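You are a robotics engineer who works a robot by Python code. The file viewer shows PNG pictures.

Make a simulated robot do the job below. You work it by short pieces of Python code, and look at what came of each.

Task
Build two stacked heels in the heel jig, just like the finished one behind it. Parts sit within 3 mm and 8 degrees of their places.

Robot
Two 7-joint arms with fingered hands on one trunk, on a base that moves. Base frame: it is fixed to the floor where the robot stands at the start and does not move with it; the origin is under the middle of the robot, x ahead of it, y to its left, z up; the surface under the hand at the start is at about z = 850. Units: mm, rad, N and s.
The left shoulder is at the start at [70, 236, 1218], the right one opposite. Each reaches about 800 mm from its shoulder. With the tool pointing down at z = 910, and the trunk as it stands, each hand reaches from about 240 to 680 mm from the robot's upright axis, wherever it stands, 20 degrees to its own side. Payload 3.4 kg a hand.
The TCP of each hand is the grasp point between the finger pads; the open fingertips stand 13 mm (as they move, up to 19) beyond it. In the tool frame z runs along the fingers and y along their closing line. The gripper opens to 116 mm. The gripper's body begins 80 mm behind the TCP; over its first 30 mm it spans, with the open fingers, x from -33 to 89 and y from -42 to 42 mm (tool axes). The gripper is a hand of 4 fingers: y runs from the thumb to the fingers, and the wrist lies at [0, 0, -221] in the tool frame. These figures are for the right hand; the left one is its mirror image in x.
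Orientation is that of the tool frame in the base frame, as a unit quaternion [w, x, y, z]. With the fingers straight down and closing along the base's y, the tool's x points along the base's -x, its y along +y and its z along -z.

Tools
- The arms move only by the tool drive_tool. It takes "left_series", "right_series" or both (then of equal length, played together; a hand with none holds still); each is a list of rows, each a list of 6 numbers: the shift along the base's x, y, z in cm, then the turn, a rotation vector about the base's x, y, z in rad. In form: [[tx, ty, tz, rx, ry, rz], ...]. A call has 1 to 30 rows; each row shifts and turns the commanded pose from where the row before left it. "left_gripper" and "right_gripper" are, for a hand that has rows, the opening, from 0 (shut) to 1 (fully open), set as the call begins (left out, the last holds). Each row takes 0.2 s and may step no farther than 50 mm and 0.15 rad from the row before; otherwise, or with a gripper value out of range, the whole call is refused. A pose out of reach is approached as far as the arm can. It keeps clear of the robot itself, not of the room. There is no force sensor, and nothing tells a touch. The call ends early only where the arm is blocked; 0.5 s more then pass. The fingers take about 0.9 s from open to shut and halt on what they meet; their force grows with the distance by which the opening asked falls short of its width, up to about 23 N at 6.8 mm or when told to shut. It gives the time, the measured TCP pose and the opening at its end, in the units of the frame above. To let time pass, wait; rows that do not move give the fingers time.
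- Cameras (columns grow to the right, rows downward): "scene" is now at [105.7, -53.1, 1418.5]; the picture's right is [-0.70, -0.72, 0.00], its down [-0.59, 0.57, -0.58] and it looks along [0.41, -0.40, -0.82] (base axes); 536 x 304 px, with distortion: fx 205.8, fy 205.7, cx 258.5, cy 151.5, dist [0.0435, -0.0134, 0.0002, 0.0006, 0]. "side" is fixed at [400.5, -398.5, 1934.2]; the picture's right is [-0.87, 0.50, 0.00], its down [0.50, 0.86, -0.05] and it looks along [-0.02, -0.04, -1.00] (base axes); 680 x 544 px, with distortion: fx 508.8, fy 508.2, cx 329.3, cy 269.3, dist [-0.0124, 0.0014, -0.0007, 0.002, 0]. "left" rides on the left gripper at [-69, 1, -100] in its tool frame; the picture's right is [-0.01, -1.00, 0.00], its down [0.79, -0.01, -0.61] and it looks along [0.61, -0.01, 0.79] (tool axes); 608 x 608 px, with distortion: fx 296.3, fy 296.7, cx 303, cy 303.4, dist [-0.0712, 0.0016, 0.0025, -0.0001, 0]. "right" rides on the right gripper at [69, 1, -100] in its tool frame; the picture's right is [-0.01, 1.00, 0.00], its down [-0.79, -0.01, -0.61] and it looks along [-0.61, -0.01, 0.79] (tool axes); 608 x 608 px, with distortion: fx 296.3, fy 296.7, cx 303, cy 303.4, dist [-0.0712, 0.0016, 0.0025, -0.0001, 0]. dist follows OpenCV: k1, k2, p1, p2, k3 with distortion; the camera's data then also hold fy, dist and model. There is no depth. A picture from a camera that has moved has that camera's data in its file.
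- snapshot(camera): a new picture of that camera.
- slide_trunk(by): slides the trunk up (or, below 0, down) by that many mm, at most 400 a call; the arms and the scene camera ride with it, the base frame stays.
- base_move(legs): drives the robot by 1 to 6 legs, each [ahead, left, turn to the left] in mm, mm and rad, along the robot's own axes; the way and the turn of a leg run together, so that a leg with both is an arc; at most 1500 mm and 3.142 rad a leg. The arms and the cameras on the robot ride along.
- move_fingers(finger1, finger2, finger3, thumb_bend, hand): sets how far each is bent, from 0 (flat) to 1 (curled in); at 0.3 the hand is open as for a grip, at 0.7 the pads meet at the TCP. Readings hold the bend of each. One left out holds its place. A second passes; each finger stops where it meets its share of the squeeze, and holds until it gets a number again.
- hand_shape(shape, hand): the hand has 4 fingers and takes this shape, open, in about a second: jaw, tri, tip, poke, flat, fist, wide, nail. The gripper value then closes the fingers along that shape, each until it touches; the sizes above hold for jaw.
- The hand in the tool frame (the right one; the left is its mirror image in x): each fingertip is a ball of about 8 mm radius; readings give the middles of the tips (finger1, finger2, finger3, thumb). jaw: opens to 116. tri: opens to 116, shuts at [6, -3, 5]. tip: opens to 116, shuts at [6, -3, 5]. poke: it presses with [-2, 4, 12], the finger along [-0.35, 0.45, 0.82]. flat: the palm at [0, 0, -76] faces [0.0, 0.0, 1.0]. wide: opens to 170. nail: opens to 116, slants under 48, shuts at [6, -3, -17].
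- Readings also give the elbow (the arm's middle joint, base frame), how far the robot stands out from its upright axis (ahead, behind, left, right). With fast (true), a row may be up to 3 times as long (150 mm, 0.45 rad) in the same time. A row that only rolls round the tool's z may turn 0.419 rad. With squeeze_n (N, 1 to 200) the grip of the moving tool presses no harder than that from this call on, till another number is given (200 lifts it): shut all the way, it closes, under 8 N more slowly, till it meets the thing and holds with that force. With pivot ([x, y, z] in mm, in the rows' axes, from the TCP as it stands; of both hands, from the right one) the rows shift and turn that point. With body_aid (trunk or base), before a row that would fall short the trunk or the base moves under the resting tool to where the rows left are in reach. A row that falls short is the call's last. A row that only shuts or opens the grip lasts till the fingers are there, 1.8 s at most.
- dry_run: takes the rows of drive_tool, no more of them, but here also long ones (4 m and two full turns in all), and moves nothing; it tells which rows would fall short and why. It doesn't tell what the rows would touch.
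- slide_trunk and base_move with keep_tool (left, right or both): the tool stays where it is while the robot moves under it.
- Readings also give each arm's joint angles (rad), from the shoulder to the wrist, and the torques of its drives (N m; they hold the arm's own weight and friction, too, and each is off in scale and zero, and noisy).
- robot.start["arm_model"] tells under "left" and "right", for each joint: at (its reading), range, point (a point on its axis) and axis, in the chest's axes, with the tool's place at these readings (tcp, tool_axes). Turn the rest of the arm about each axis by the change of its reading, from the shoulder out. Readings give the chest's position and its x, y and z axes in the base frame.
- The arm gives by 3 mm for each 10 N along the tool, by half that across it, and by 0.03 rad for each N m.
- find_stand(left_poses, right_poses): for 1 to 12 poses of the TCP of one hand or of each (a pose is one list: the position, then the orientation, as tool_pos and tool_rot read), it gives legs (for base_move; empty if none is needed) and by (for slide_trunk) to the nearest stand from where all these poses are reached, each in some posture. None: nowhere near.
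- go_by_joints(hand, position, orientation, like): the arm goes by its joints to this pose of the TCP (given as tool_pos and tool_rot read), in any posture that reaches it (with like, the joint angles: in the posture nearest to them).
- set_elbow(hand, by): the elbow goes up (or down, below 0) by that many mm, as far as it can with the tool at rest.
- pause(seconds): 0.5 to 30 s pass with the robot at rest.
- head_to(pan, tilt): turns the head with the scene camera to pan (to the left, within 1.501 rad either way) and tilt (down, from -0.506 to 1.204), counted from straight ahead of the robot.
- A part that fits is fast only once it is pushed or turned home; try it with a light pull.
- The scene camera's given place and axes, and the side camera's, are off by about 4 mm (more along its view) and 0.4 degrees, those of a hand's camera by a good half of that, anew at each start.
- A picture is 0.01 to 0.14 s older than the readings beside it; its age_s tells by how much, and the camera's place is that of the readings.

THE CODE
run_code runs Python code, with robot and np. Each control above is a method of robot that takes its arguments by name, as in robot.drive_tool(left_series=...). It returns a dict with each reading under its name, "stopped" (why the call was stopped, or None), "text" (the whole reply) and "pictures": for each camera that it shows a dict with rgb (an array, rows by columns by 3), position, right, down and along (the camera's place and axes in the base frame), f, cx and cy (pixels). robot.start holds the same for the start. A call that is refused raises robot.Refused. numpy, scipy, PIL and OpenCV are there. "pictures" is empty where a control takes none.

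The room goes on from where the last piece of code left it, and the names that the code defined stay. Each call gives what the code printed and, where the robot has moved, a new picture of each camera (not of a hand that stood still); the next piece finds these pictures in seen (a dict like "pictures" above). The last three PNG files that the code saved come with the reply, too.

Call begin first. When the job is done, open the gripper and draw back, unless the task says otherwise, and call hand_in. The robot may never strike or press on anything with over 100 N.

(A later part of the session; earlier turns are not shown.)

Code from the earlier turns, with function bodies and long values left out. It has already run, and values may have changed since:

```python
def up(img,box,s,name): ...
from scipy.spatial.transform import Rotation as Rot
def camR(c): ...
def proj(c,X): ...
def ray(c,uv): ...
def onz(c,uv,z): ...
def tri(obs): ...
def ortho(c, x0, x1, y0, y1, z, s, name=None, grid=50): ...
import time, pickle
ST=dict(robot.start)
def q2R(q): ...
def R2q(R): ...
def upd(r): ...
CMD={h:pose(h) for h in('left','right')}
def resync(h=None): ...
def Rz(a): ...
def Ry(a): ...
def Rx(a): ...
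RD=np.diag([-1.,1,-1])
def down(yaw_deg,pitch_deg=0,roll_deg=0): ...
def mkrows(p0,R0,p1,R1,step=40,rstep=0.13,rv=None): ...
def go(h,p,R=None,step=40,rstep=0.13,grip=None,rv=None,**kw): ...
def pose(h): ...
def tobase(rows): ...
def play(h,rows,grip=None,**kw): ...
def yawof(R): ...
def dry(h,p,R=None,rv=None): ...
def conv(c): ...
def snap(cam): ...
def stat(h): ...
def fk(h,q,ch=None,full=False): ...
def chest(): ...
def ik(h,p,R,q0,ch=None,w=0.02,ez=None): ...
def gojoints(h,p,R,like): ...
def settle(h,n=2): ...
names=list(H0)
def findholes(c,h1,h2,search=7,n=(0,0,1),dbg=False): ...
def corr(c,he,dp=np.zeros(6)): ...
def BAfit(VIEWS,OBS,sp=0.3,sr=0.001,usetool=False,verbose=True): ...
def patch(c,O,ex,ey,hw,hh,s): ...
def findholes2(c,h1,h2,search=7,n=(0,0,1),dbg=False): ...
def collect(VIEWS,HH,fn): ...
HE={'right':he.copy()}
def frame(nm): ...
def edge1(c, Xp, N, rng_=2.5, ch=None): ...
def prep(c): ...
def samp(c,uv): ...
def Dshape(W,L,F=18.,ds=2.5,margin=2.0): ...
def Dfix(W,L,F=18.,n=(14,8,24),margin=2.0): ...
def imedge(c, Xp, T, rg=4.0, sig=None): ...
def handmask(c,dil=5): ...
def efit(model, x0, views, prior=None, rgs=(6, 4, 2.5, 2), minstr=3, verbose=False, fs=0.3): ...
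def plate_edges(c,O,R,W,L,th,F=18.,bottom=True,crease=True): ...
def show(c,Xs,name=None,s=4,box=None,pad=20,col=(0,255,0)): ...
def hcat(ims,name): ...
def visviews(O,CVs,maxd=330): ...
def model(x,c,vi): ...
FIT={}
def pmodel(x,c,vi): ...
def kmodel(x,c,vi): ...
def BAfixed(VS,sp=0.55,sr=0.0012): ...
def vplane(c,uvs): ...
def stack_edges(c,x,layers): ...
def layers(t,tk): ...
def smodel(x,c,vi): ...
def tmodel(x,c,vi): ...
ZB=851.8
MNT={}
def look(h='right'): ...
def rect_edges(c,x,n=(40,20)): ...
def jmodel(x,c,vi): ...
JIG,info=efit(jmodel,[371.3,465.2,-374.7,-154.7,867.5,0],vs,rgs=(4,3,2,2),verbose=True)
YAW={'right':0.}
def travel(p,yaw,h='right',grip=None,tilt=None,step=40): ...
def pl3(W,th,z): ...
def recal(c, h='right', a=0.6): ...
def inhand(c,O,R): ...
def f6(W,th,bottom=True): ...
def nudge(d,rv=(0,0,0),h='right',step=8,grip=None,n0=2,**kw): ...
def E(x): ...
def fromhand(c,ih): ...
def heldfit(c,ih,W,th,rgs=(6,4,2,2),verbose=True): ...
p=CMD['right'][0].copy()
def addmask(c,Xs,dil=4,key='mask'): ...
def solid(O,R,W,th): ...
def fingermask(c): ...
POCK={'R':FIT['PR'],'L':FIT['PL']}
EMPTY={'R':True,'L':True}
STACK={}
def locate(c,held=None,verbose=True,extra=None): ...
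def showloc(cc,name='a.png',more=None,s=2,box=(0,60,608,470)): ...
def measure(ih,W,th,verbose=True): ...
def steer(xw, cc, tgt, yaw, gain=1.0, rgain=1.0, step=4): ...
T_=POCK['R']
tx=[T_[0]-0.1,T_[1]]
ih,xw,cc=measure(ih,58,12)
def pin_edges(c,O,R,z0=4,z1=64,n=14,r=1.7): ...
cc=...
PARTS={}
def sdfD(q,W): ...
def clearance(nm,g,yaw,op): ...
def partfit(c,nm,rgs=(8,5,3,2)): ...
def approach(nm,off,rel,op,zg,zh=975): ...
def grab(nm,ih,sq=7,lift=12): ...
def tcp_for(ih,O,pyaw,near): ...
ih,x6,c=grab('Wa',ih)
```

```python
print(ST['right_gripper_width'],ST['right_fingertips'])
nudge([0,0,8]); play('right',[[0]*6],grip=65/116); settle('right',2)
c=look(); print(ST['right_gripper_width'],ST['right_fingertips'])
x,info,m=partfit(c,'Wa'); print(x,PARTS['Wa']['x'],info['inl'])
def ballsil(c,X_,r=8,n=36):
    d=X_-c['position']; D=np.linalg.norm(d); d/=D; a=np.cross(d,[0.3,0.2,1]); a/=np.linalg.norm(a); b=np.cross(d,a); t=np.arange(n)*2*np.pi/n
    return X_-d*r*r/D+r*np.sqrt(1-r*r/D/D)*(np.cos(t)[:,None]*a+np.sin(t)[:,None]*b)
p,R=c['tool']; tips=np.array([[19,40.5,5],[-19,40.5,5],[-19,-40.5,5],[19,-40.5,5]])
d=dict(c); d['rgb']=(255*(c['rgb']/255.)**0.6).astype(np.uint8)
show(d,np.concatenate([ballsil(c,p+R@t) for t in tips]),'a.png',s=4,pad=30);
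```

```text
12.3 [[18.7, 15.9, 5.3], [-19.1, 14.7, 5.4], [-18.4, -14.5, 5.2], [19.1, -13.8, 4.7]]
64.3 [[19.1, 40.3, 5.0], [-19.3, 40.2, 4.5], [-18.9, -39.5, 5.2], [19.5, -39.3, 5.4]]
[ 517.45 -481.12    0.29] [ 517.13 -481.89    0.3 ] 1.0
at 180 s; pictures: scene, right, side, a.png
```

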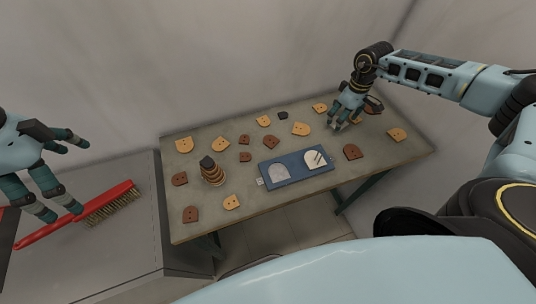

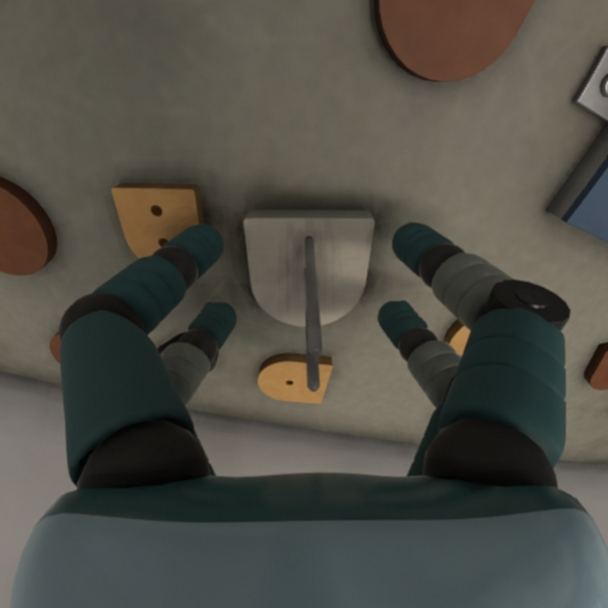

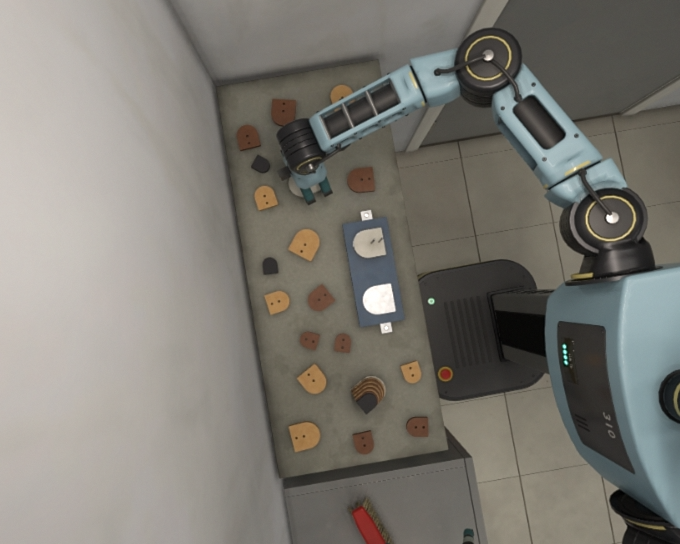

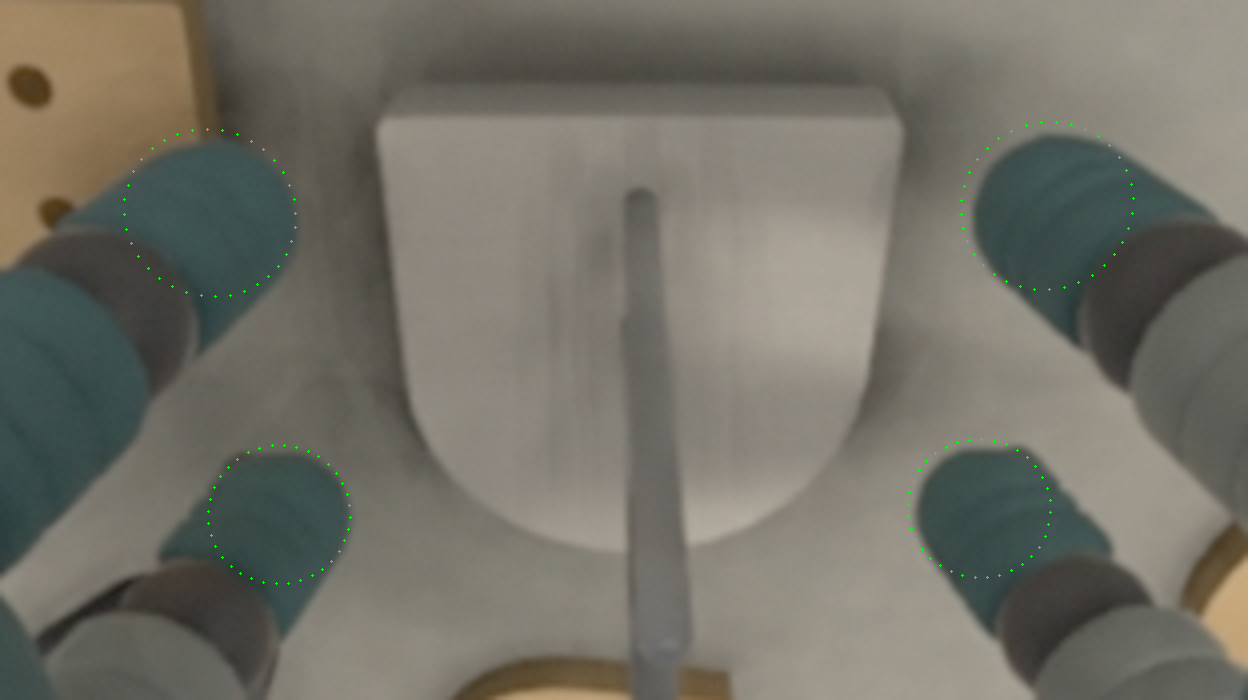

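```python
ih,c=approach('Wa',(4,0.5),0,65,868.3,zh=890)
def ihfit(c,ih,W,th):
    x0=fromhand(c,ih); zt=ZB+th
    x6,i6=efit(f6(W,th),x0,[c],prior=lambda x:np.r_[x[4:]/0.002]*0.5,rgs=(4,2,2)); return inhand(c,x6[:3],E(x6)),x6
for i in range(8):
    nudge([0,0,-1.0]); c=look(); ih,x6=ihfit(c,ih,58,12)
    print('cmd %.1f'%CMD['right'][0][2],'tcp %.1f'%c['tool'][0][2],ih[0],'tips z',np.array(ST['right_fingertips'])[:,2],ST['right_gripper_width'],ST['right_joint torques'][:4])
    if i==0: z0=CMD['right'][0][2]+ih[0][2]
    if (CMD['right'][0][2]+ih[0][2])<z0-1.6: break
```

```text
Wa yaw 17 clear {'T7b': 1.2, 'Wa': 3.0}
 hover [0.09 0.78] -0.8 n 53 inl 1.00
 ih [ -3.5   -0.45 -17.47] [-0.74 -0.14 -0.2 ] tcp z 881.2 n 53 inl 1.00
 ih [-4.44  0.61 -6.74] [ 0.03  0.02 -0.03] tcp z 870.7 n 52 inl 1.00
 ih [-4.37  0.93 -4.79] [ 0.13  0.05 -0.16] tcp z 869.0 w 64.3
cmd 868.6 tcp 868.1 [-3.5   0.51 -4.05] tips z [5.  4.5 5.2 4. ] 64.3 [8.61, 3.46, 6.0, 0.04]
cmd 867.6 tcp 867.3 [-3.46  0.69 -3.1 ] tips z [5.  4.5 5.2 4. ] 64.3 [8.5, 2.72, 6.03, -0.17]
cmd 866.6 tcp 866.3 [-4.    0.24 -1.77] tips z [5.  4.5 5.2 4. ] 64.3 [8.48, 2.79, 5.89, -0.38]
cmd 865.6 tcp 864.5 [-4.08  0.35 -0.83] tips z [5.  4.5 5.2 4. ] 64.3 [8.75, 3.16, 6.08, -0.07]
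cmd 864.6 tcp 864.5 [-4.11  0.5   0.05] tips z [5.  4.5 5.2 4. ] 64.3 [8.75, 2.92, 5.89, -0.33]
cmd 863.6 tcp 863.9 [-4.16  0.53  0.67] tips z [5.  4.5 5.8 4. ] 64.3 [8.66, 3.25, 5.76, -0.15]
cmd 862.6 tcp 863.8 [-4.16  0.54  0.8 ] tips z [5.  4.5 5.8 4. ] 64.2 [8.12, 2.44, 5.51, -0.5]
cmd 861.6 tcp 863.7 [-4.24  0.12  0.94] tips z [5.  4.5 5.8 4. ] 64.2 [7.66, 1.7, 4.82, 0.35]
at 189 s; pictures: scene, right, side
```

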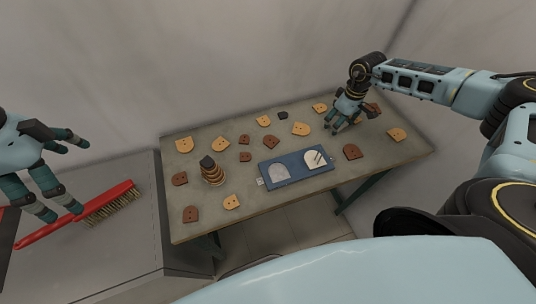

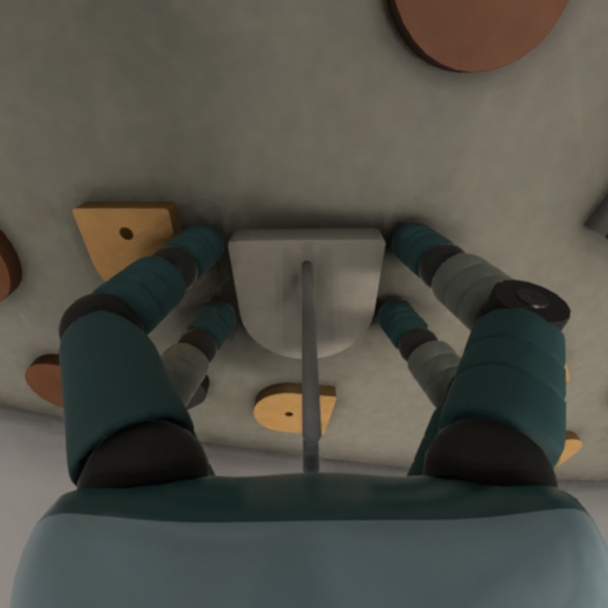

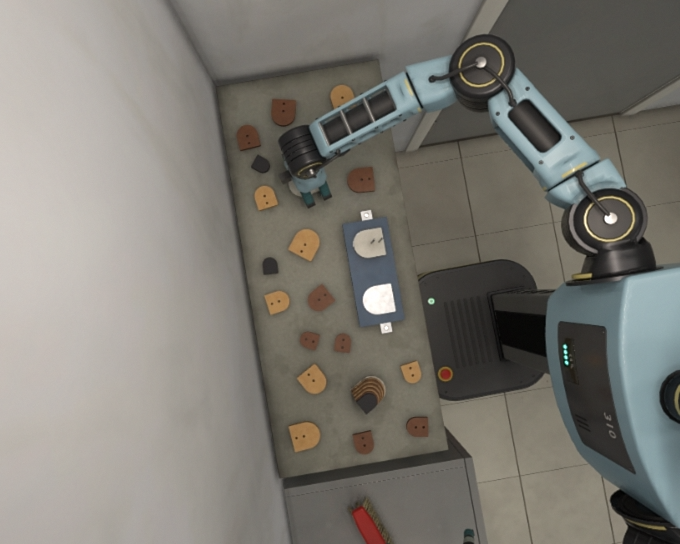

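```python
nudge([0,0,4.2]); c=look(); ih,x6=ihfit(c,ih,58,12); print(ih)
if abs(ih[0][2]+1.6)>0.5:
    nudge([0,0,(ih[0][2]+1.6)]); c=look(); ih,x6=ihfit(c,ih,58,12); print(ih)
ih,x6,c=grab('Wa',ih,lift=6); print(ST['right_gripper_width'],ST['right_fingertips'])
```

```text
(array([-4.23, -0.08, -1.33]), array([ 0.12,  0.11, -0.07]))
closed 52.7 [[18.6, 35.1, 4.1], [-19.3, 34.0, 3.1], [-19.0, -34.7, 5.1], [18.3, -34.7, 4.0]]
in hand [-4.23  1.09 -1.05] [-0.79  0.09 -0.18] world [ 517.56 -480.07  864.47] [15.53 -0.02 -0.12] n 36 med 0.06 inl 1.00
in hand [-4.19  1.08 -1.16] [-0.73 -0.01 -0.15] world [ 517.11 -480.23  870.38] [15.55 -0.17 -0.11] n 39 med 0.10 inl 1.00
52.7 [[18.6, 35.1, 4.1], [-19.3, 34.0, 3.1], [-19.0, -34.7, 5.1], [18.3, -34.7, 4.0]]
at 193 s; pictures: scene, right, side
```

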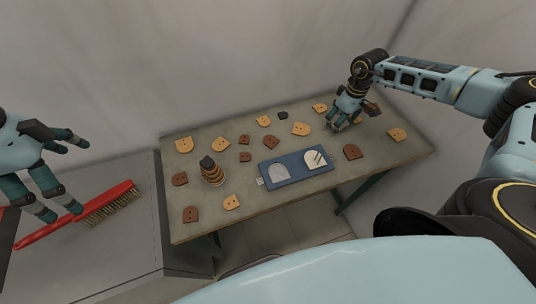

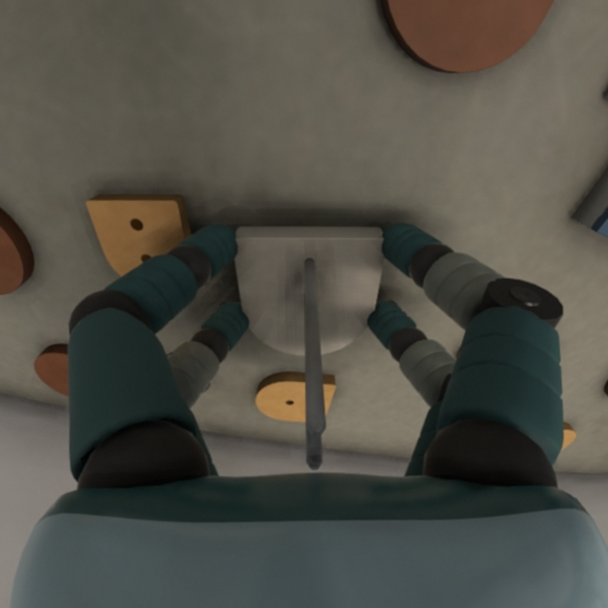

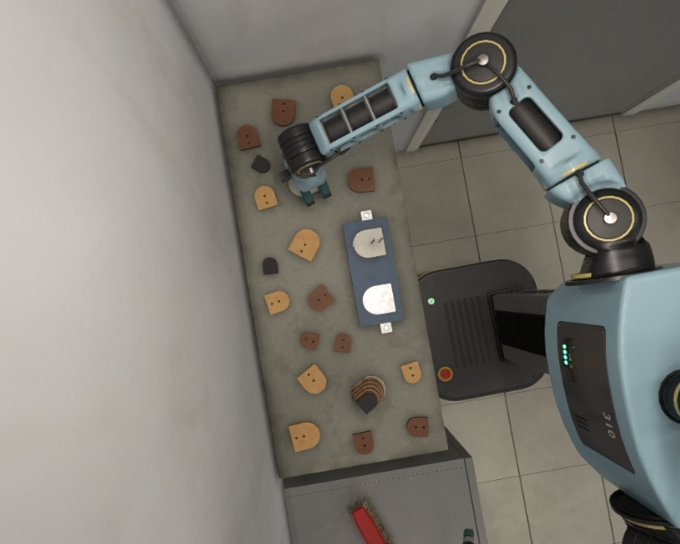

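```python
del PARTS['Wa']
T_=POCK['L']; tx=[T_[0]-0.1,T_[1]]
p=CMD['right'][0].copy(); travel([p[0],p[1],985],YAW['right'],step=15)
c=look(); ih,x6=heldfit(c,ih,58,12); assert abs(ih[0][2]+1.2)<1.5
p,y,tl=tcp_for(ih,tx+[890],T_[3],0)
travel([p[0],p[1],985],y,step=30,tilt=tl); travel(p,y,step=18,tilt=tl); settle('right'); stat('right')
ih,xw,cc=measure(ih,58,12)
steer(xw,cc,tx+[882],T_[3])
ih,xw,cc=measure(ih,58,12); print(tx)
```

```text
in hand [-3.61  1.07 -1.17] [-0.89  0.58 -0.41] world [ 517.26 -481.06  984.35] [15.45  0.47 -0.32] n 38 med 0.09 inl 0.92
right pos [ 408.5 -203.   892.3] yaw 0.6 err [0.5 2.9 1.1] roterr [-0.03 -0.17 -0.13] w 52.6 elbow [ 290. -484. 1177.] q [ 1.32  1.   -1.69  2.23 -1.9   1.39  2.84]
ih [-4.05  1.11 -1.06] [-1.01  0.37 -0.06] | world [ 404.44 -202.06  891.02] [-0.32 -0.42  0.29] | loc n 32 inl 1.00 [ 0.14 -0.17 -0.01]
ih [-4.3   1.14 -0.93] [-0.84  0.22 -0.25] | world [ 403.99 -205.87  882.4 ] [-0.18 -0.27 -0.37] | loc n 20 inl 1.00 [ 0.23 -0.08  0.25]
[np.float64(404.3767040607878), np.float64(-204.86242728045568)]
at 201 s; pictures: scene, right, side
```

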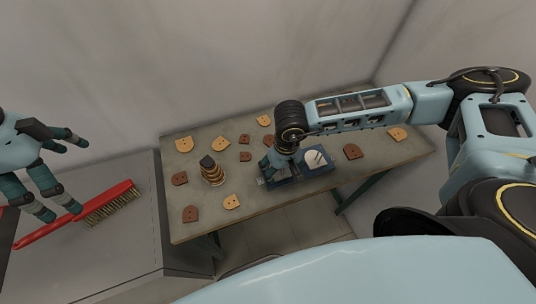

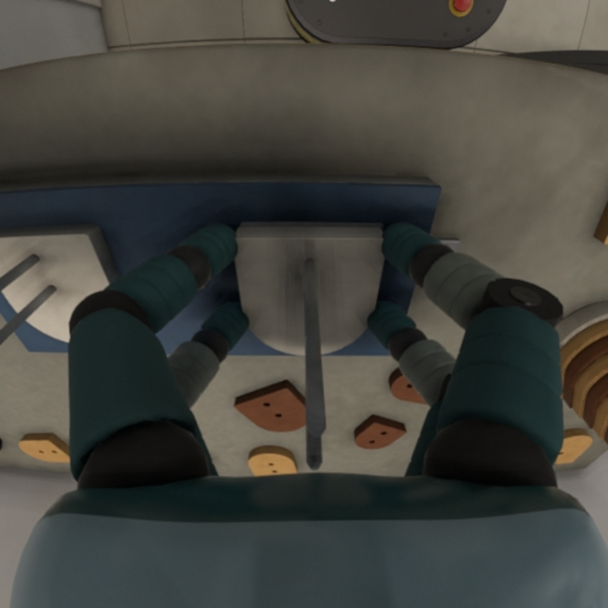

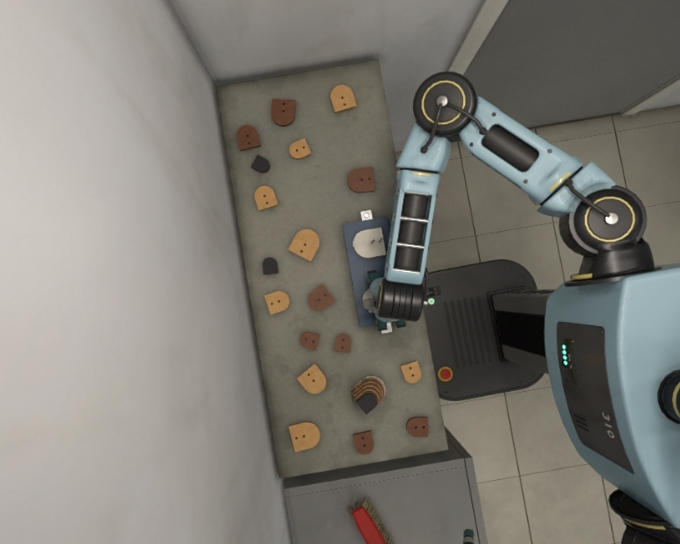

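```python
def rect_edges(c,x,n=(40,20)):
    u0,u1,v0,v1,z,a=x; cen=np.array([(u0+u1)/2,(v0+v1)/2,z]); R=Rz(a); hu,hv=(u1-u0)/2,(v1-v0)/2
    y=np.linspace(-hv+3,hv-3,n[0]); xx=np.r_[np.linspace(-hu+3,-24,6),np.linspace(6,hu-3,9)]
    P_=np.r_[np.c_[-hu+0*y,y],np.c_[hu+0*y,y],np.c_[xx,hv+0*xx],np.c_[xx,-hv+0*xx]]; N_=np.r_[np.c_[-1+0*y,0*y],np.c_[1+0*y,0*y],np.c_[0*xx,1+0*xx],np.c_[0*xx,-1+0*xx]]
    Xp=cen+np.c_[P_,np.zeros(len(P_))]@R.T; N=np.c_[N_,np.zeros(len(N_))]@R.T
    d=c['position']-Xp; d/=np.linalg.norm(d,axis=1,keepdims=True); fac=(d*N).sum(1)
    return Xp,np.cross([0,0,1],N),((fac<-0.01)|(fac>0.14))&(d[:,2]>0.4)
def locate(c,held=None,verbose=True,extra=None):
    d=dict(c); prep(c); d['f32']=c['f32']; d['mask']=c['mask']|fingermask(c)
    if held is not None: addmask(d,solid(*held),5)
    for k,(xs,n) in STACK.items():
        addmask(d,np.r_[solid(xs[:3],Rz(xs[3]),58,9),solid(xs[:3]+[0,0,8*n],Rz(xs[3]),58-3*n,8)],4)
        for sg in(-8,8):
            o=xs[:3]+Rz(xs[3])@[sg,0,0]; addmask(d,np.array([o+[a,b,z] for a in(-2,2) for b in(-2,2) for z in(0,70)]),3)
    xs=FIT['S']; S_=np.r_[solid(xs[:3],Rz(xs[3]),58,12),solid(xs[:3]+[0,0,73],Rz(xs[3]),31,9)]
    if proj(c,S_).min()>-2000: addmask(d,S_,3)
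    parts=[rect_edges(c,JIG)]+[pmodel(POCK[k],c,0)[1:] for k in POCK if EMPTY[k]]
    for nm,pp in PARTS.items():
        O=np.r_[pp['x'][:2],ZB+pp['th']]; dd=c['position']-O
        if np.linalg.norm(dd)<330 and dd[2]/np.linalg.norm(dd)>0.4 and not pp.get('bad'):
            Xp,T,ok=plate_edges(c,O,Rz(pp['x'][2]),pp['W'],pp['W']+5,pp['th'],bottom=False,crease=pp['W']!=31); parts.append((Xp[::2],T[::2],ok[::2]))
    Xp,T,ok=(np.concatenate([p_[i] for p_ in parts]) for i in range(3))
    def model(x,c_,vi): return corr(d,np.zeros(6),x),Xp,T,ok
    x,info=efit(model,np.zeros(6),[d],prior=lambda x:np.r_[x[:3]/0.5,x[3:]/0.001]*0.5,rgs=(4,2.5,2),minstr=2)
    cc=corr(c,np.zeros(6),x); p,R=c['tool']; dR=Rot.from_rotvec(x[3:]).as_matrix()
    cc['tool']=(cc['position']+dR@(p-c['position']),dR@R); cc['dbg']=(d,model(x,None,0),info)
    if verbose: print('loc',x[:3],np.degrees(x[3:]),'n',info['n'],'med %.2f inl %.2f'%(info['med'],info['inl']))
    return cc
ih,xw,cc=measure(ih,58,12); showloc(cc)
for i in range(6):
    e=np.array(tx)-xw[:2]; ok_=np.linalg.norm(e)<0.45
    dz=-1.3 if ok_ or xw[2]<879.3 else (-0.7 if xw[2]>881 else 0)
    nudge([0.5*e[0],0.5*e[1],dz]); ih,xw,cc=measure(ih,58,12)
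    if xw[2]<878.6: break
```

```text
ih [-4.31  1.13 -0.93] [-0.81  0.22 -0.18] | world [ 404.76 -205.7   881.84] [-0.16 -0.3  -0.28] | loc n 94 inl 0.86 [ 0.96  0.09 -0.34]
ih [-4.28  1.15 -0.94] [-0.76  0.21 -0.24] | world [ 405.85 -205.58  880.03] [-0.08 -0.33 -0.34] | loc n 96 inl 0.90 [ 0.5   0.48 -1.2 ]
ih [-4.3   1.15 -0.91] [-0.8   0.16 -0.28] | world [ 404.49 -205.74  880.62] [-0.11 -0.32 -0.34] | loc n 95 inl 0.91 [ 1.19  0.57 -0.7 ]
ih [-4.27  1.15 -0.94] [-0.8   0.16 -0.26] | world [ 404.75 -205.22  879.69] [-0.13 -0.39 -0.34] | loc n 96 inl 0.89 [ 0.56  0.64 -1.  ]
ih [-4.3   1.14 -0.93] [-0.84  0.16 -0.23] | world [ 404.6  -204.67  880.29] [-0.17 -0.35 -0.34] | loc n 96 inl 0.92 [ 1.3  -0.81 -0.63]
ih [-4.27  1.14 -0.95] [-0.77  0.16 -0.22] | world [ 404.44 -205.19  879.55] [-0.06 -0.37 -0.27] | loc n 97 inl 0.92 [ 0.31  0.17 -0.15]
ih [-4.28  1.15 -0.91] [-0.82  0.22 -0.32] | world [ 404.35 -204.86  878.36] [-0.2  -0.38 -0.44] | loc n 97 inl 0.86 [ 0.94  0.06 -0.57]
at 205 s; pictures: scene, right, side, a.png
```

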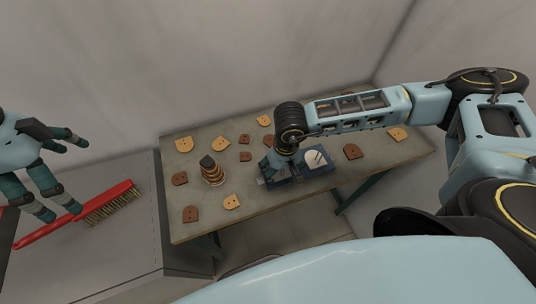

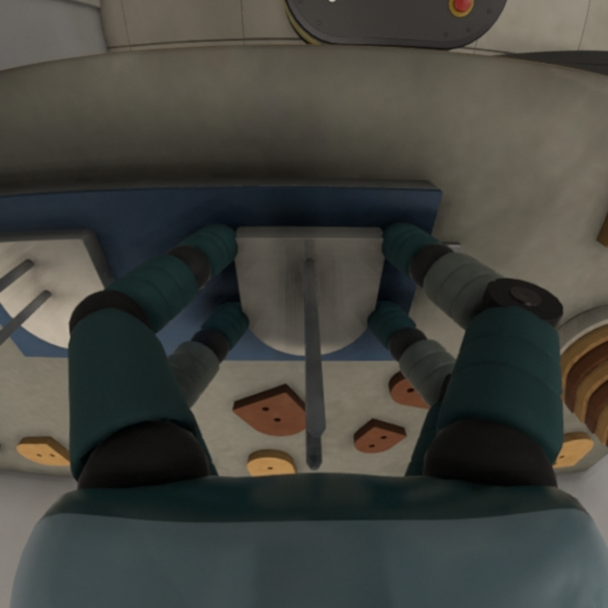

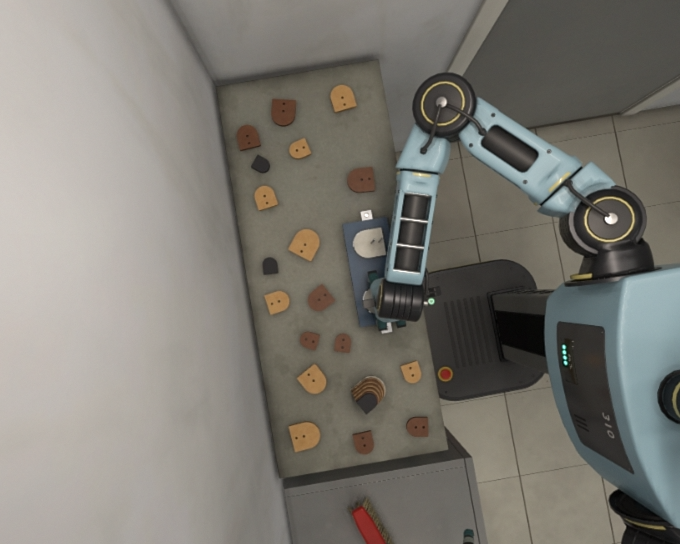

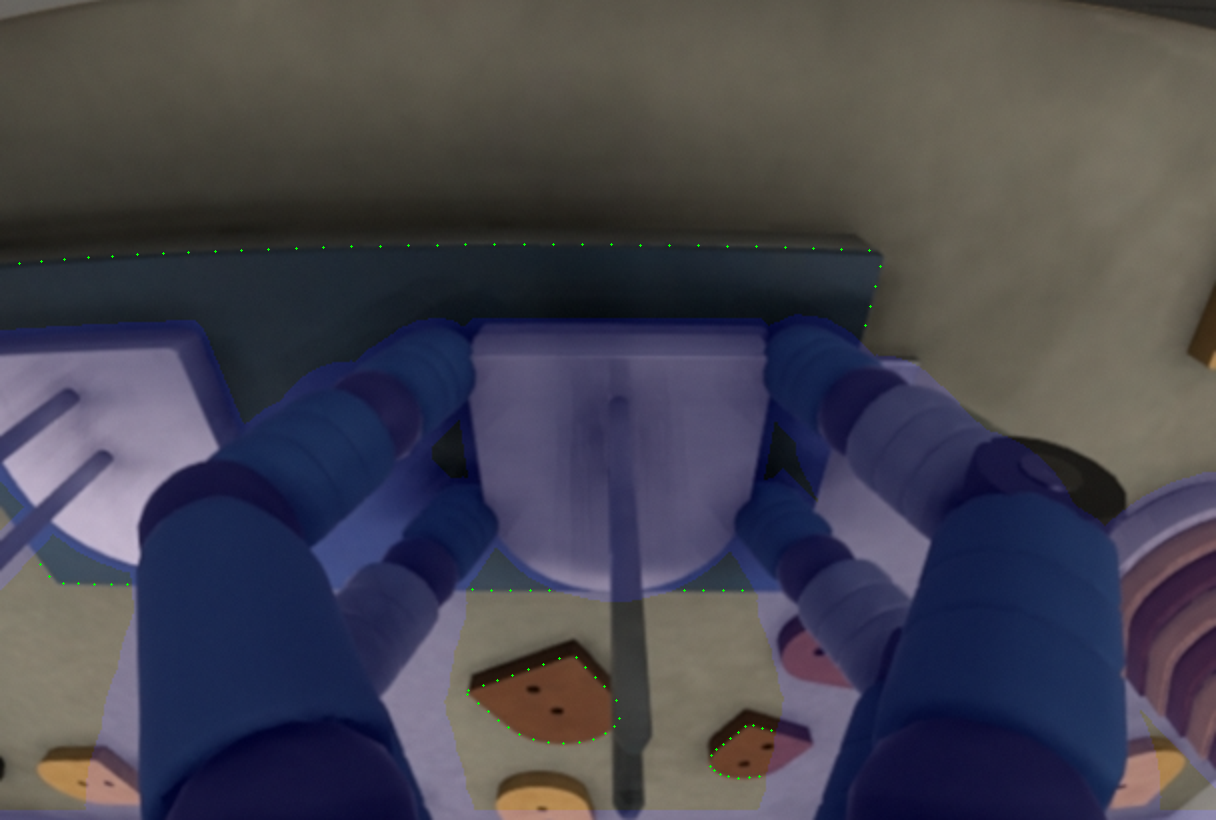

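```python
nudge([0,0,-1.2]); ih,xw,cc=measure(ih,58,12)
play('right',[[0]*6],grip=68/116); settle('right',2)
ih,xw,cc=measure(ih,58,12)
nudge([0,0,30],step=10)
STACK['L']=(np.r_[xw[:3],xw[3]],0); EMPTY['L']=False
JV=[]
for dz in(0,35,35):
    if dz: nudge([0,0,dz],step=20)
    c=look(); JV.append(c); cc=locate(c); x6,_=efit(f6(58,12),xw,[cc],rgs=(4,2,2),verbose=True); print(np.degrees(x6[3:]))
```

```text
ih [-4.27  1.17 -0.9 ] [-0.76  0.18 -0.33] | world [ 404.33 -204.46  877.65] [-0.07 -0.34 -0.29] | loc n 97 inl 0.90 [ 1.42  0.27 -0.62]
ih [-3.96  0.94 -2.98] [-0.16  0.4  -0.42] | world [ 404.66 -204.01  875.45] [ 0.56 -0.12 -0.44] | loc n 103 inl 0.90 [ 1.48  0.54 -0.7 ]
loc [ 0.38  0.11 -0.27] [ 0.03 -0.02 -0.03] n 157 med 0.12 inl 0.93
[ 403.51 -204.29  876.37    0.      0.     -0.01] n 52 med 0.05 inl 1.00
[ 0.11  0.09 -0.41]
loc [-0.11  0.17 -0.08] [-0.01 -0.12  0.01] n 159 med 0.11 inl 0.95
[ 403.27 -204.42  876.77    0.      0.     -0.01] n 53 med 0.04 inl 1.00
[ 0.12  0.09 -0.33]
loc [ 0.06 -0.02 -0.54] [ 0.02 -0.12 -0.04] n 164 med 0.09 inl 0.99
[ 403.35 -204.4   876.97    0.01    0.01   -0.02] n 40 med 0.06 inl 1.00
[ 0.34  0.34 -1.02]
at 211 s; pictures: scene, right, side
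```

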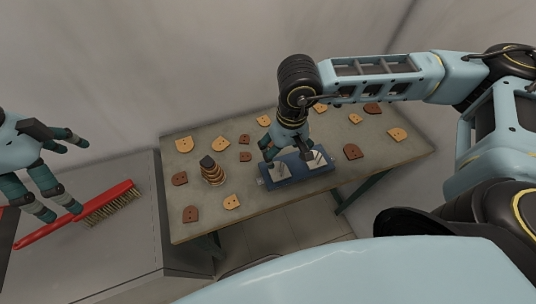

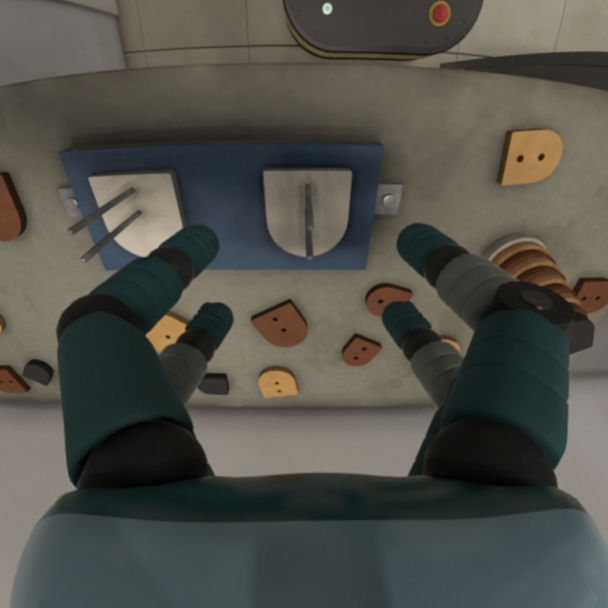

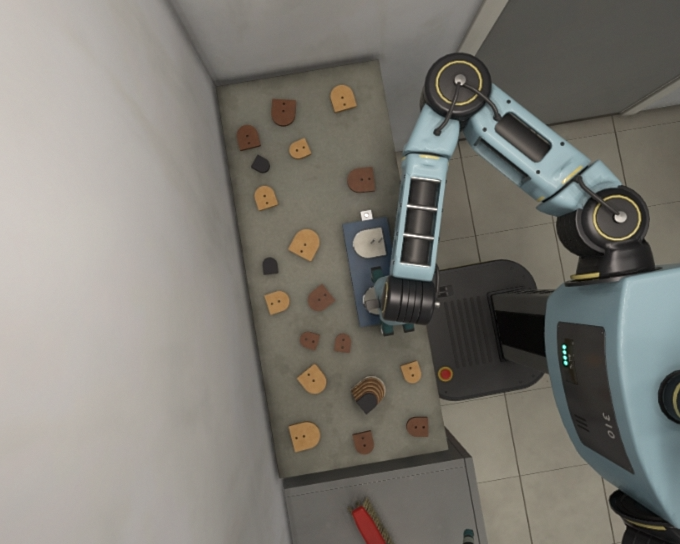

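```python
for p,yaw in [((420,-265,985),0),((410,-325,975),0),((440,-380,985),40),((405,-330,985),90),((405,-250,985),90),((400,-205,975),180),((400,-265,985),180),((400,-325,975),180),((405,-290,985),260),((405,-210,985),260)]:
    travel(p,yaw); settle('right'); JV.append(look())
def stackmask(c,d,skip=None):
    for k,(xs,n) in STACK.items():
        if k==skip: continue
        addmask(d,np.r_[solid(xs[:3],Rz(xs[3]),58,9),solid(xs[:3]+[0,0,8*n],Rz(xs[3]),58-3*n,8)],4)
        for sg in(-8,8):
            o=xs[:3]+Rz(xs[3])@[sg,0,0]; addmask(d,np.array([o+[a,b,z] for a in(-2,2) for b in(-2,2) for z in(0,70)]),3)
def unmasked(c,m,Xp):
    uv=proj(c,Xp); ui=np.clip(uv.round().astype(int),0,607); return ~m[ui[:,1],ui[:,0]]
def pinfree(c,Xp,O,R,n):
    # drop pin edge points that lie on or next to the other pin
    uv=proj(c,Xp); ok=np.ones(len(Xp),bool)
    for i,sg in enumerate((-8,8)):
        o=O+R@[-sg,0,0]; A=o+np.linspace(0,70,140)[:,None]*R[:,2]; ua=proj(c,A); rad=1.7*296/((A-c['position'])@c['along'])
        sl=slice(2*n*i,2*n*(i+1)); dd=(np.linalg.norm(uv[sl,None]-ua[None],axis=2)-rad).min(1)
        near=np.linalg.norm(O+R@[sg,0,0]-c['position'])<np.linalg.norm(o-c['position'])
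        ok[sl]=dd>3.5
    return ok
PRE=[]
for c in JV:
    prep(c); d=dict(c); d['mask']=c['mask']|fingermask(c); base=d['mask'].copy(); stackmask(c,d)
    xs=FIT['S']; S_=np.r_[solid(xs[:3],Rz(xs[3]),58,12),solid(xs[:3]+[0,0,73],Rz(xs[3]),31,9)]
    if proj(c,S_).min()>-2000: addmask(d,S_,3)
    parts=[]
    for nm,pp in PARTS.items():
        O=np.r_[pp['x'][:2],ZB+pp['th']]; dd=c['position']-O
        if np.linalg.norm(dd)<330 and dd[2]/np.linalg.norm(dd)>0.45:
            Xp,T,ok=plate_edges(c,O,Rz(pp['x'][2]),pp['W'],pp['W']+5,pp['th'],bottom=False,crease=pp['W']!=31); parts.append((Xp[::2],T[::2],ok[::2]&unmasked(c,d['mask'],Xp[::2])))
    e=dict(c); e['mask']=base; PRE.append((e,d['mask'],[np.concatenate([p_[i] for p_ in parts]) for i in range(3)]))
nv=len(JV); _cache={}
def bigmodel(x,c,vi):
    cc=corr(c,np.zeros(6),x[22+6*vi:28+6*vi]); _,mk,pr=PRE[vi]
    Xj,Tj,okj=rect_edges(cc,x[:6]); Xs=[pr[0],Xj]; Ts=[pr[1],Tj]; oks=[pr[2],okj&unmasked(cc,mk,Xj)]
    for j in(0,1):
        y=x[6+8*j:14+8*j]; R=Rz(y[3]); Xp,T,ok=plate_edges(cc,y[:3],R,58.2,63.2,12,F=18.1,bottom=False)
        Rp=Rot.from_rotvec([y[4],y[5],0]).as_matrix()@R; Op=y[:3]+[y[6],y[7],0]; Xq,Tq=pin_edges(cc,Op,Rp,n=12)
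        if (vi,j) not in _cache: _cache[vi,j]=pinfree(cc,Xq,Op,Rp,12)
        Xs+=[Xp,Xq]; Ts+=[T,Tq]; oks+=[ok,_cache[vi,j]]
    return cc,np.concatenate(Xs),np.concatenate(Ts),np.concatenate(oks)
x0=np.r_[JIG,403.9,-324,876.4,0.002,0,0,0,0,403.5,-204.3,876.4,0.002,0,0,0,0,np.zeros(6*nv)]
t0=time.time()
xb,info=efit(bigmodel,x0,[p_[0] for p_ in PRE],prior=lambda x:np.r_[(x[22:].reshape(-1,6)/[.45,.45,.45,.001,.001,.001]).ravel()*0.3],rgs=(3,2),minstr=2)
print(time.time()-t0,info['n'],info['med'],info['inl']); print(xb[:6],JIG)
for j in(0,1): y=xb[6+8*j:14+8*j]; print(y[:3],np.degrees(y[3:6]),y[6:])
print(xb[22:].reshape(-1,6)*[1,1,1,57.3,57.3,57.3])
cc,Xp,T,ok=bigmodel(xb,PRE[7][0],7); show(cc,Xp[info['M'][7][2]],'a.png',s=3,box=(130,60,480,400));
```

```text
154.44331240653992 3657 0.12660039005683296 0.948318293683347
[ 370.46  465.19 -374.63 -155.12  867.7    -0.  ] [ 370.6   465.01 -374.4  -155.13  867.89   -0.  ]
[ 404.11 -324.02  876.08] [ 0.04 -0.1   0.02] [0.07 0.04]
[ 403.62 -204.55  876.05] [ 0.11 -0.06 -0.16] [ 0.16 -0.06]
[[ 0.23 -0.34 -0.17  0.11 -0.02 -0.  ]
 [-0.09  0.02 -0.08  0.01 -0.12  0.02]
 [ 0.05 -0.19 -0.52  0.04 -0.12 -0.03]
 [-0.23  0.16  0.19  0.02 -0.04  0.02]
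 [ 0.13 -0.53 -0.62 -0.02 -0.01  0.  ]
 [ 0.03  0.94  0.24 -0.06 -0.03 -0.14]
 [-0.11  1.03  0.46 -0.01  0.    0.01]
 [ 0.88  0.86  0.16  0.07  0.15  0.04]
 [-1.33  1.26 -0.14  0.02  0.02 -0.04]
 [-0.83  1.16 -0.37  0.01 -0.02 -0.05]
 [-1.18  0.87 -0.6   0.04  0.02  0.  ]
 [-1.    0.27  0.04 -0.07  0.03  0.01]
 [-0.97  0.18  0.61 -0.04  0.01  0.01]]
at 232 s; pictures: scene, right, side, a.png
```

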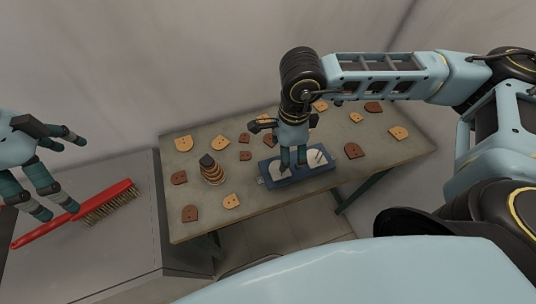

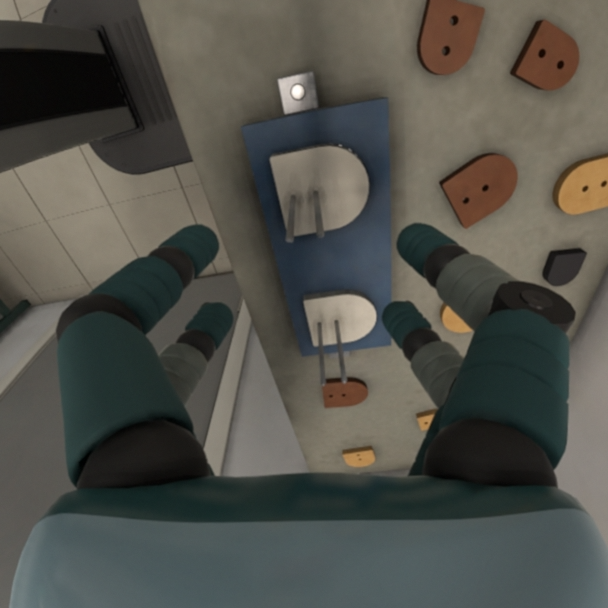

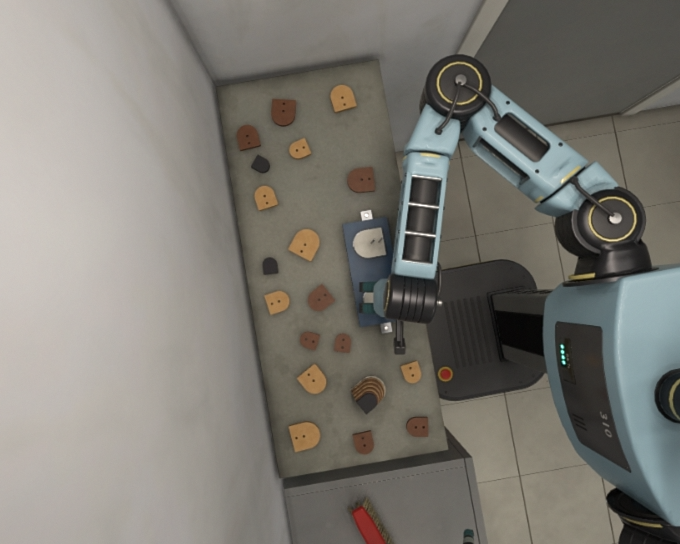

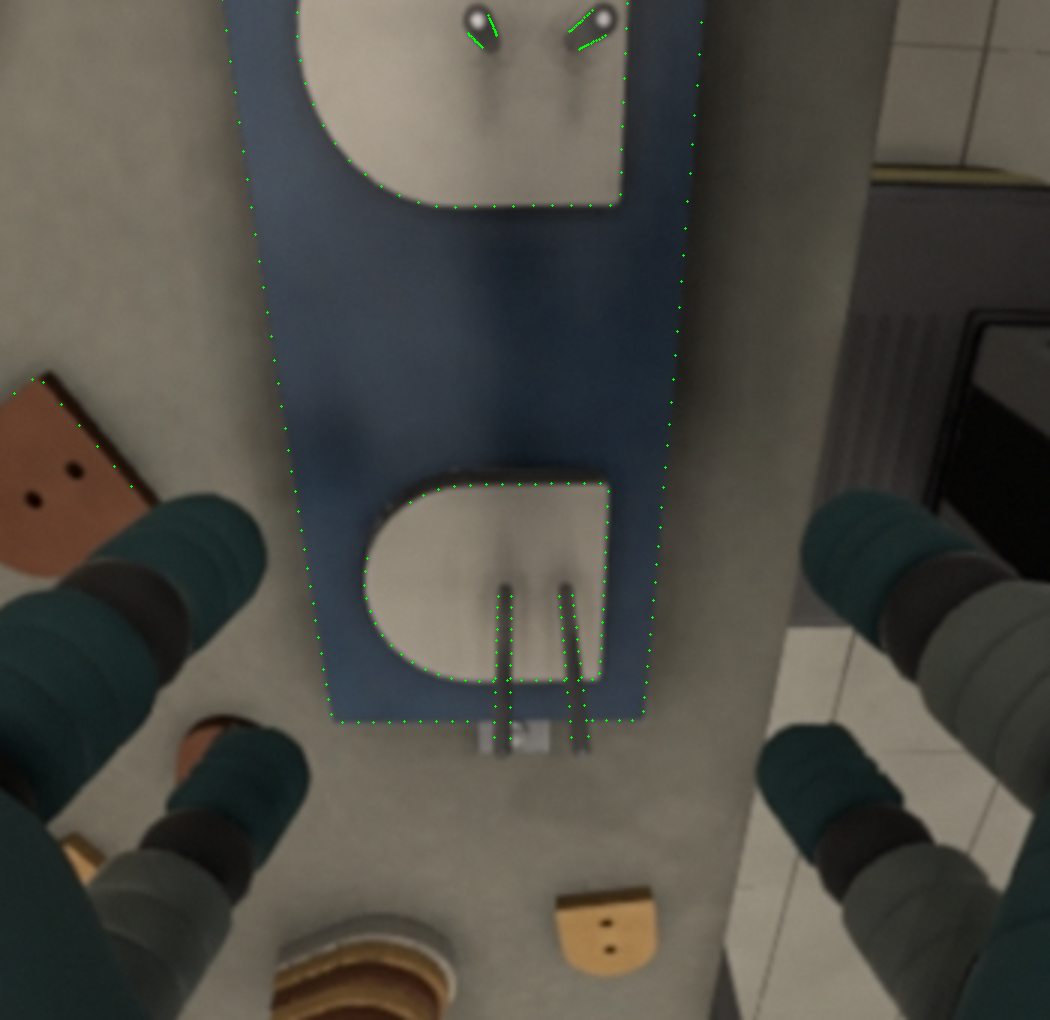

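```python
JIG=xb[:6].copy()
STACK['R']=(np.array([404.12,-324.0,876.06,np.radians(0.04)]),0); STACK['L']=(np.array([403.68,-204.5,876.06,np.radians(0.11)]),0)
HE['right'][:3]+=MNT['right'][1].T@(RD@np.array([0.55,-0.6,0]))
OFFW=np.array([-0.5,0.5,0.])   # map minus reading
_look=look
def look(h='right'):
    c=_look(h); c['position']=c['position']+OFFW; c['tool']=(c['tool'][0]+OFFW,c['tool'][1]); return c
ZTIP=11.35
def approach(nm,off,rel,op,press=0.8,zh=980,yaw=None):
    pp=PARTS[nm]; x=pp['x'].copy(); zt=ZB+pp['th']; zg=ZB+ZTIP
    def tg(x): return np.r_[x[:2],0]+Rz(x[2])@[off[0],off[1],0]
    if yaw is None: yaw=(np.degrees(x[2])+rel+45)%360-45
    dy=yaw-np.degrees(x[2])
    g=tg(x); print(nm,'yaw %.0f'%yaw,'clear',clearance(nm,g,yaw,op))
    p=CMD['right'][0]
    if p[2]<zh-1: travel([p[0],p[1],zh],YAW['right'],step=25)
    travel([g[0],g[1],zh],yaw,grip=op/116,step=35); settle('right')
    c=look(); xn,info,m=partfit(c,nm); recal(c,a=0.4)
    print(' hover',xn[:2]-x[:2],'%.1f'%np.degrees(xn[2]-x[2]),'n',info['n'],'inl %.2f'%info['inl'])
    if info['inl']<0.7 or info['n']<20 or np.linalg.norm(xn[:2]-x[:2])>4:
        o=m(xn,c,0); show(c,o[1][o[3]],'a.png',s=3,pad=60); raise RuntimeError('part not where expected')
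    x=(x+xn)/2; g=tg(x)
    travel([g[0],g[1],zg+16],np.degrees(x[2])+dy,step=20); settle('right')
    x6=np.r_[x[:2],zt,x[2],0,0]
    for zn in(zg+3,zg-press,None):
        c=look()
        x6,i6=efit(f6(pp['W'],pp['th']),np.r_[x6[:2],zt,x6[3],0,0],[c],prior=lambda x:np.r_[(x[2]-zt)/0.6,x[4:]/0.002]*0.5,rgs=(6,3,2)); ih=inhand(c,x6[:3],E(x6))
        print(' ih',ih[0],ih[1],'tcp z %.1f'%c['tool'][0][2],'n',i6['n'],'inl %.2f'%i6['inl'])
        if i6['inl']<0.65: raise RuntimeError('bad fit')
        if zn is None: break
        p,R=c['tool']; g=tg(np.r_[x6[:2],x6[3]])-Rz(np.radians(yaw))@[0,0.3,0]
        e=g-p; e[2]=zn-zt+ih[0][2]
        ey=(np.degrees(x6[3])+dy-yawof(R)+180)%360-180
        rv=Rot.from_matrix(down(yawof(R))@R.T).as_rotvec()*0.6; rv[2]=np.radians(ey)
        if zn<zg+1: e[:2]*=0.6; rv*=0.5
        nudge(e,rv,step=6)
    pp['x']=np.r_[x6[:2],x6[3]]; pp['bad']=True
    return ih,c
ih,c=approach('T1b',(4,0),0,65)
ih,x6,c=grab('T1b',ih,sq=5,lift=8); print(ST['right_gripper_width'],ST['right_fingertips'])
```

```text
T1b yaw 232 clear {'T1b': 5.0}
 hover [-0.07  0.93] -0.2 n 40 inl 1.00
 ih [ -4.08   0.95 -18.95] [-0.21 -0.06 -0.06] tcp z 878.7 n 68 inl 0.99
 ih [-3.73  0.93 -5.72] [0.38 0.25 0.06] tcp z 865.4 n 68 inl 1.00
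 ih [-3.17  0.02 -3.58] [0.26 0.23 0.06] tcp z 863.6 n 68 inl 1.00
closed 50.0 [[18.9, 33.6, 4.6], [-18.8, 33.5, 3.5], [-18.9, -32.2, 3.8], [18.8, -32.7, 4.2]]
in hand [-3.48  0.55 -3.42] [-0.51  0.39  0.04] world [ 554.01 -340.77  860.34] [-128.52    0.49    0.02] n 53 med 0.10 inl 1.00
in hand [-3.29  0.61 -4.07] [-0.41 -0.33  0.2 ] world [ 554.73 -339.92  866.37] [-128.4    -0.21    0.14] n 53 med 0.20 inl 0.94
49.7 [[18.9, 33.6, 4.6], [-18.8, 33.5, 3.5], [-18.8, -32.0, 5.1], [18.8, -32.7, 4.2]]
at 241 s; pictures: scene, right, side
```

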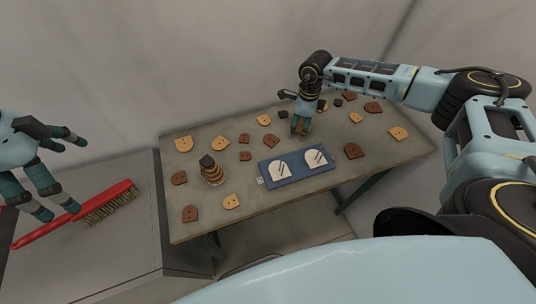

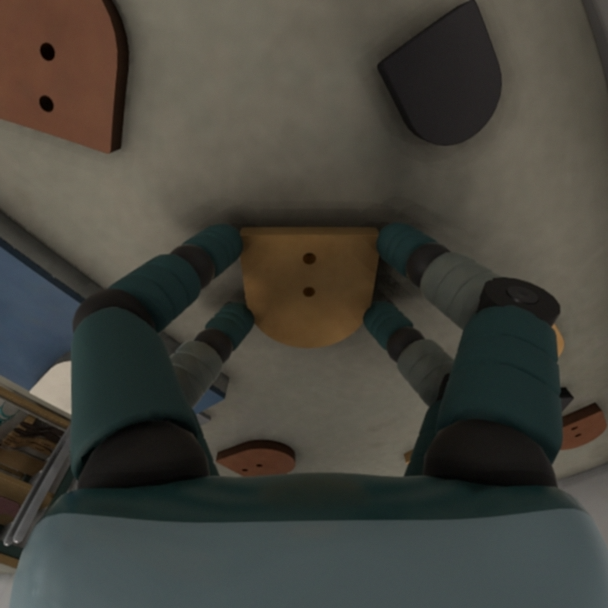

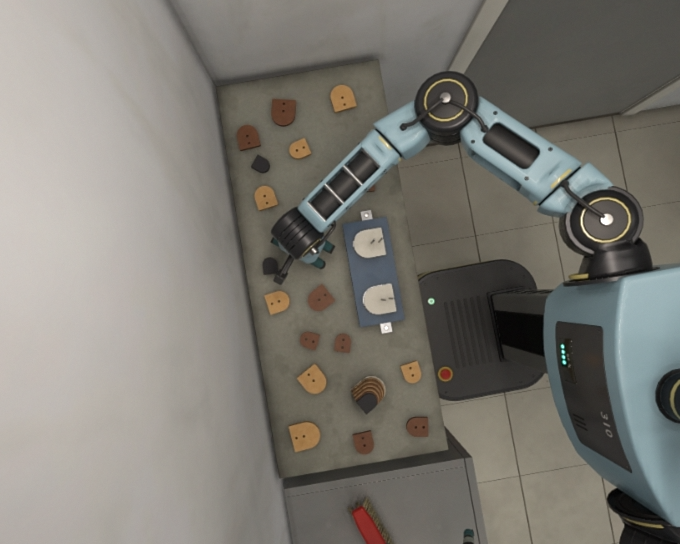

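```python
for i in range(2):
    upd(robot.pause(seconds=4)); c=look(); ih,x6=heldfit(c,ih,55,8); print(ST['right_gripper_width'])
for i in range(2):
    play('right',[[0,0,0.8,0,0,0],[0,0,-0.8,0,0,0],[1,0,0,0,0,0.1],[-1,0,0,0,0,-0.1],[0,1,0,0,0,0],[0,-1,0,0,0,0],[0]*6,[0]*6]); c=look(); ih,x6=heldfit(c,ih,55,8); print(ST['right_gripper_width'])
```

```text
in hand [-3.32  0.62 -4.08] [-0.36 -0.39  0.06] world [ 554.9  -339.86  866.37] [-128.35   -0.27    0.  ] n 54 med 0.23 inl 0.96
49.7
in hand [-3.3   0.61 -4.01] [-0.5  -0.21  0.11] world [ 554.88 -339.87  866.44] [-128.49   -0.09    0.04] n 54 med 0.17 inl 0.96
49.7
in hand [-3.32  0.58 -3.99] [-0.43 -0.23  0.23] world [ 553.03 -340.21  866.9 ] [-128.24   -0.2    -0.1 ] n 53 med 0.17 inl 0.98
49.7
in hand [-3.29  0.61 -4.17] [-0.42 -0.44  0.24] world [ 553.59 -339.61  867.63] [-127.92   -0.42    0.14] n 52 med 0.14 inl 0.98
49.7
at 253 s; pictures: scene, side
```

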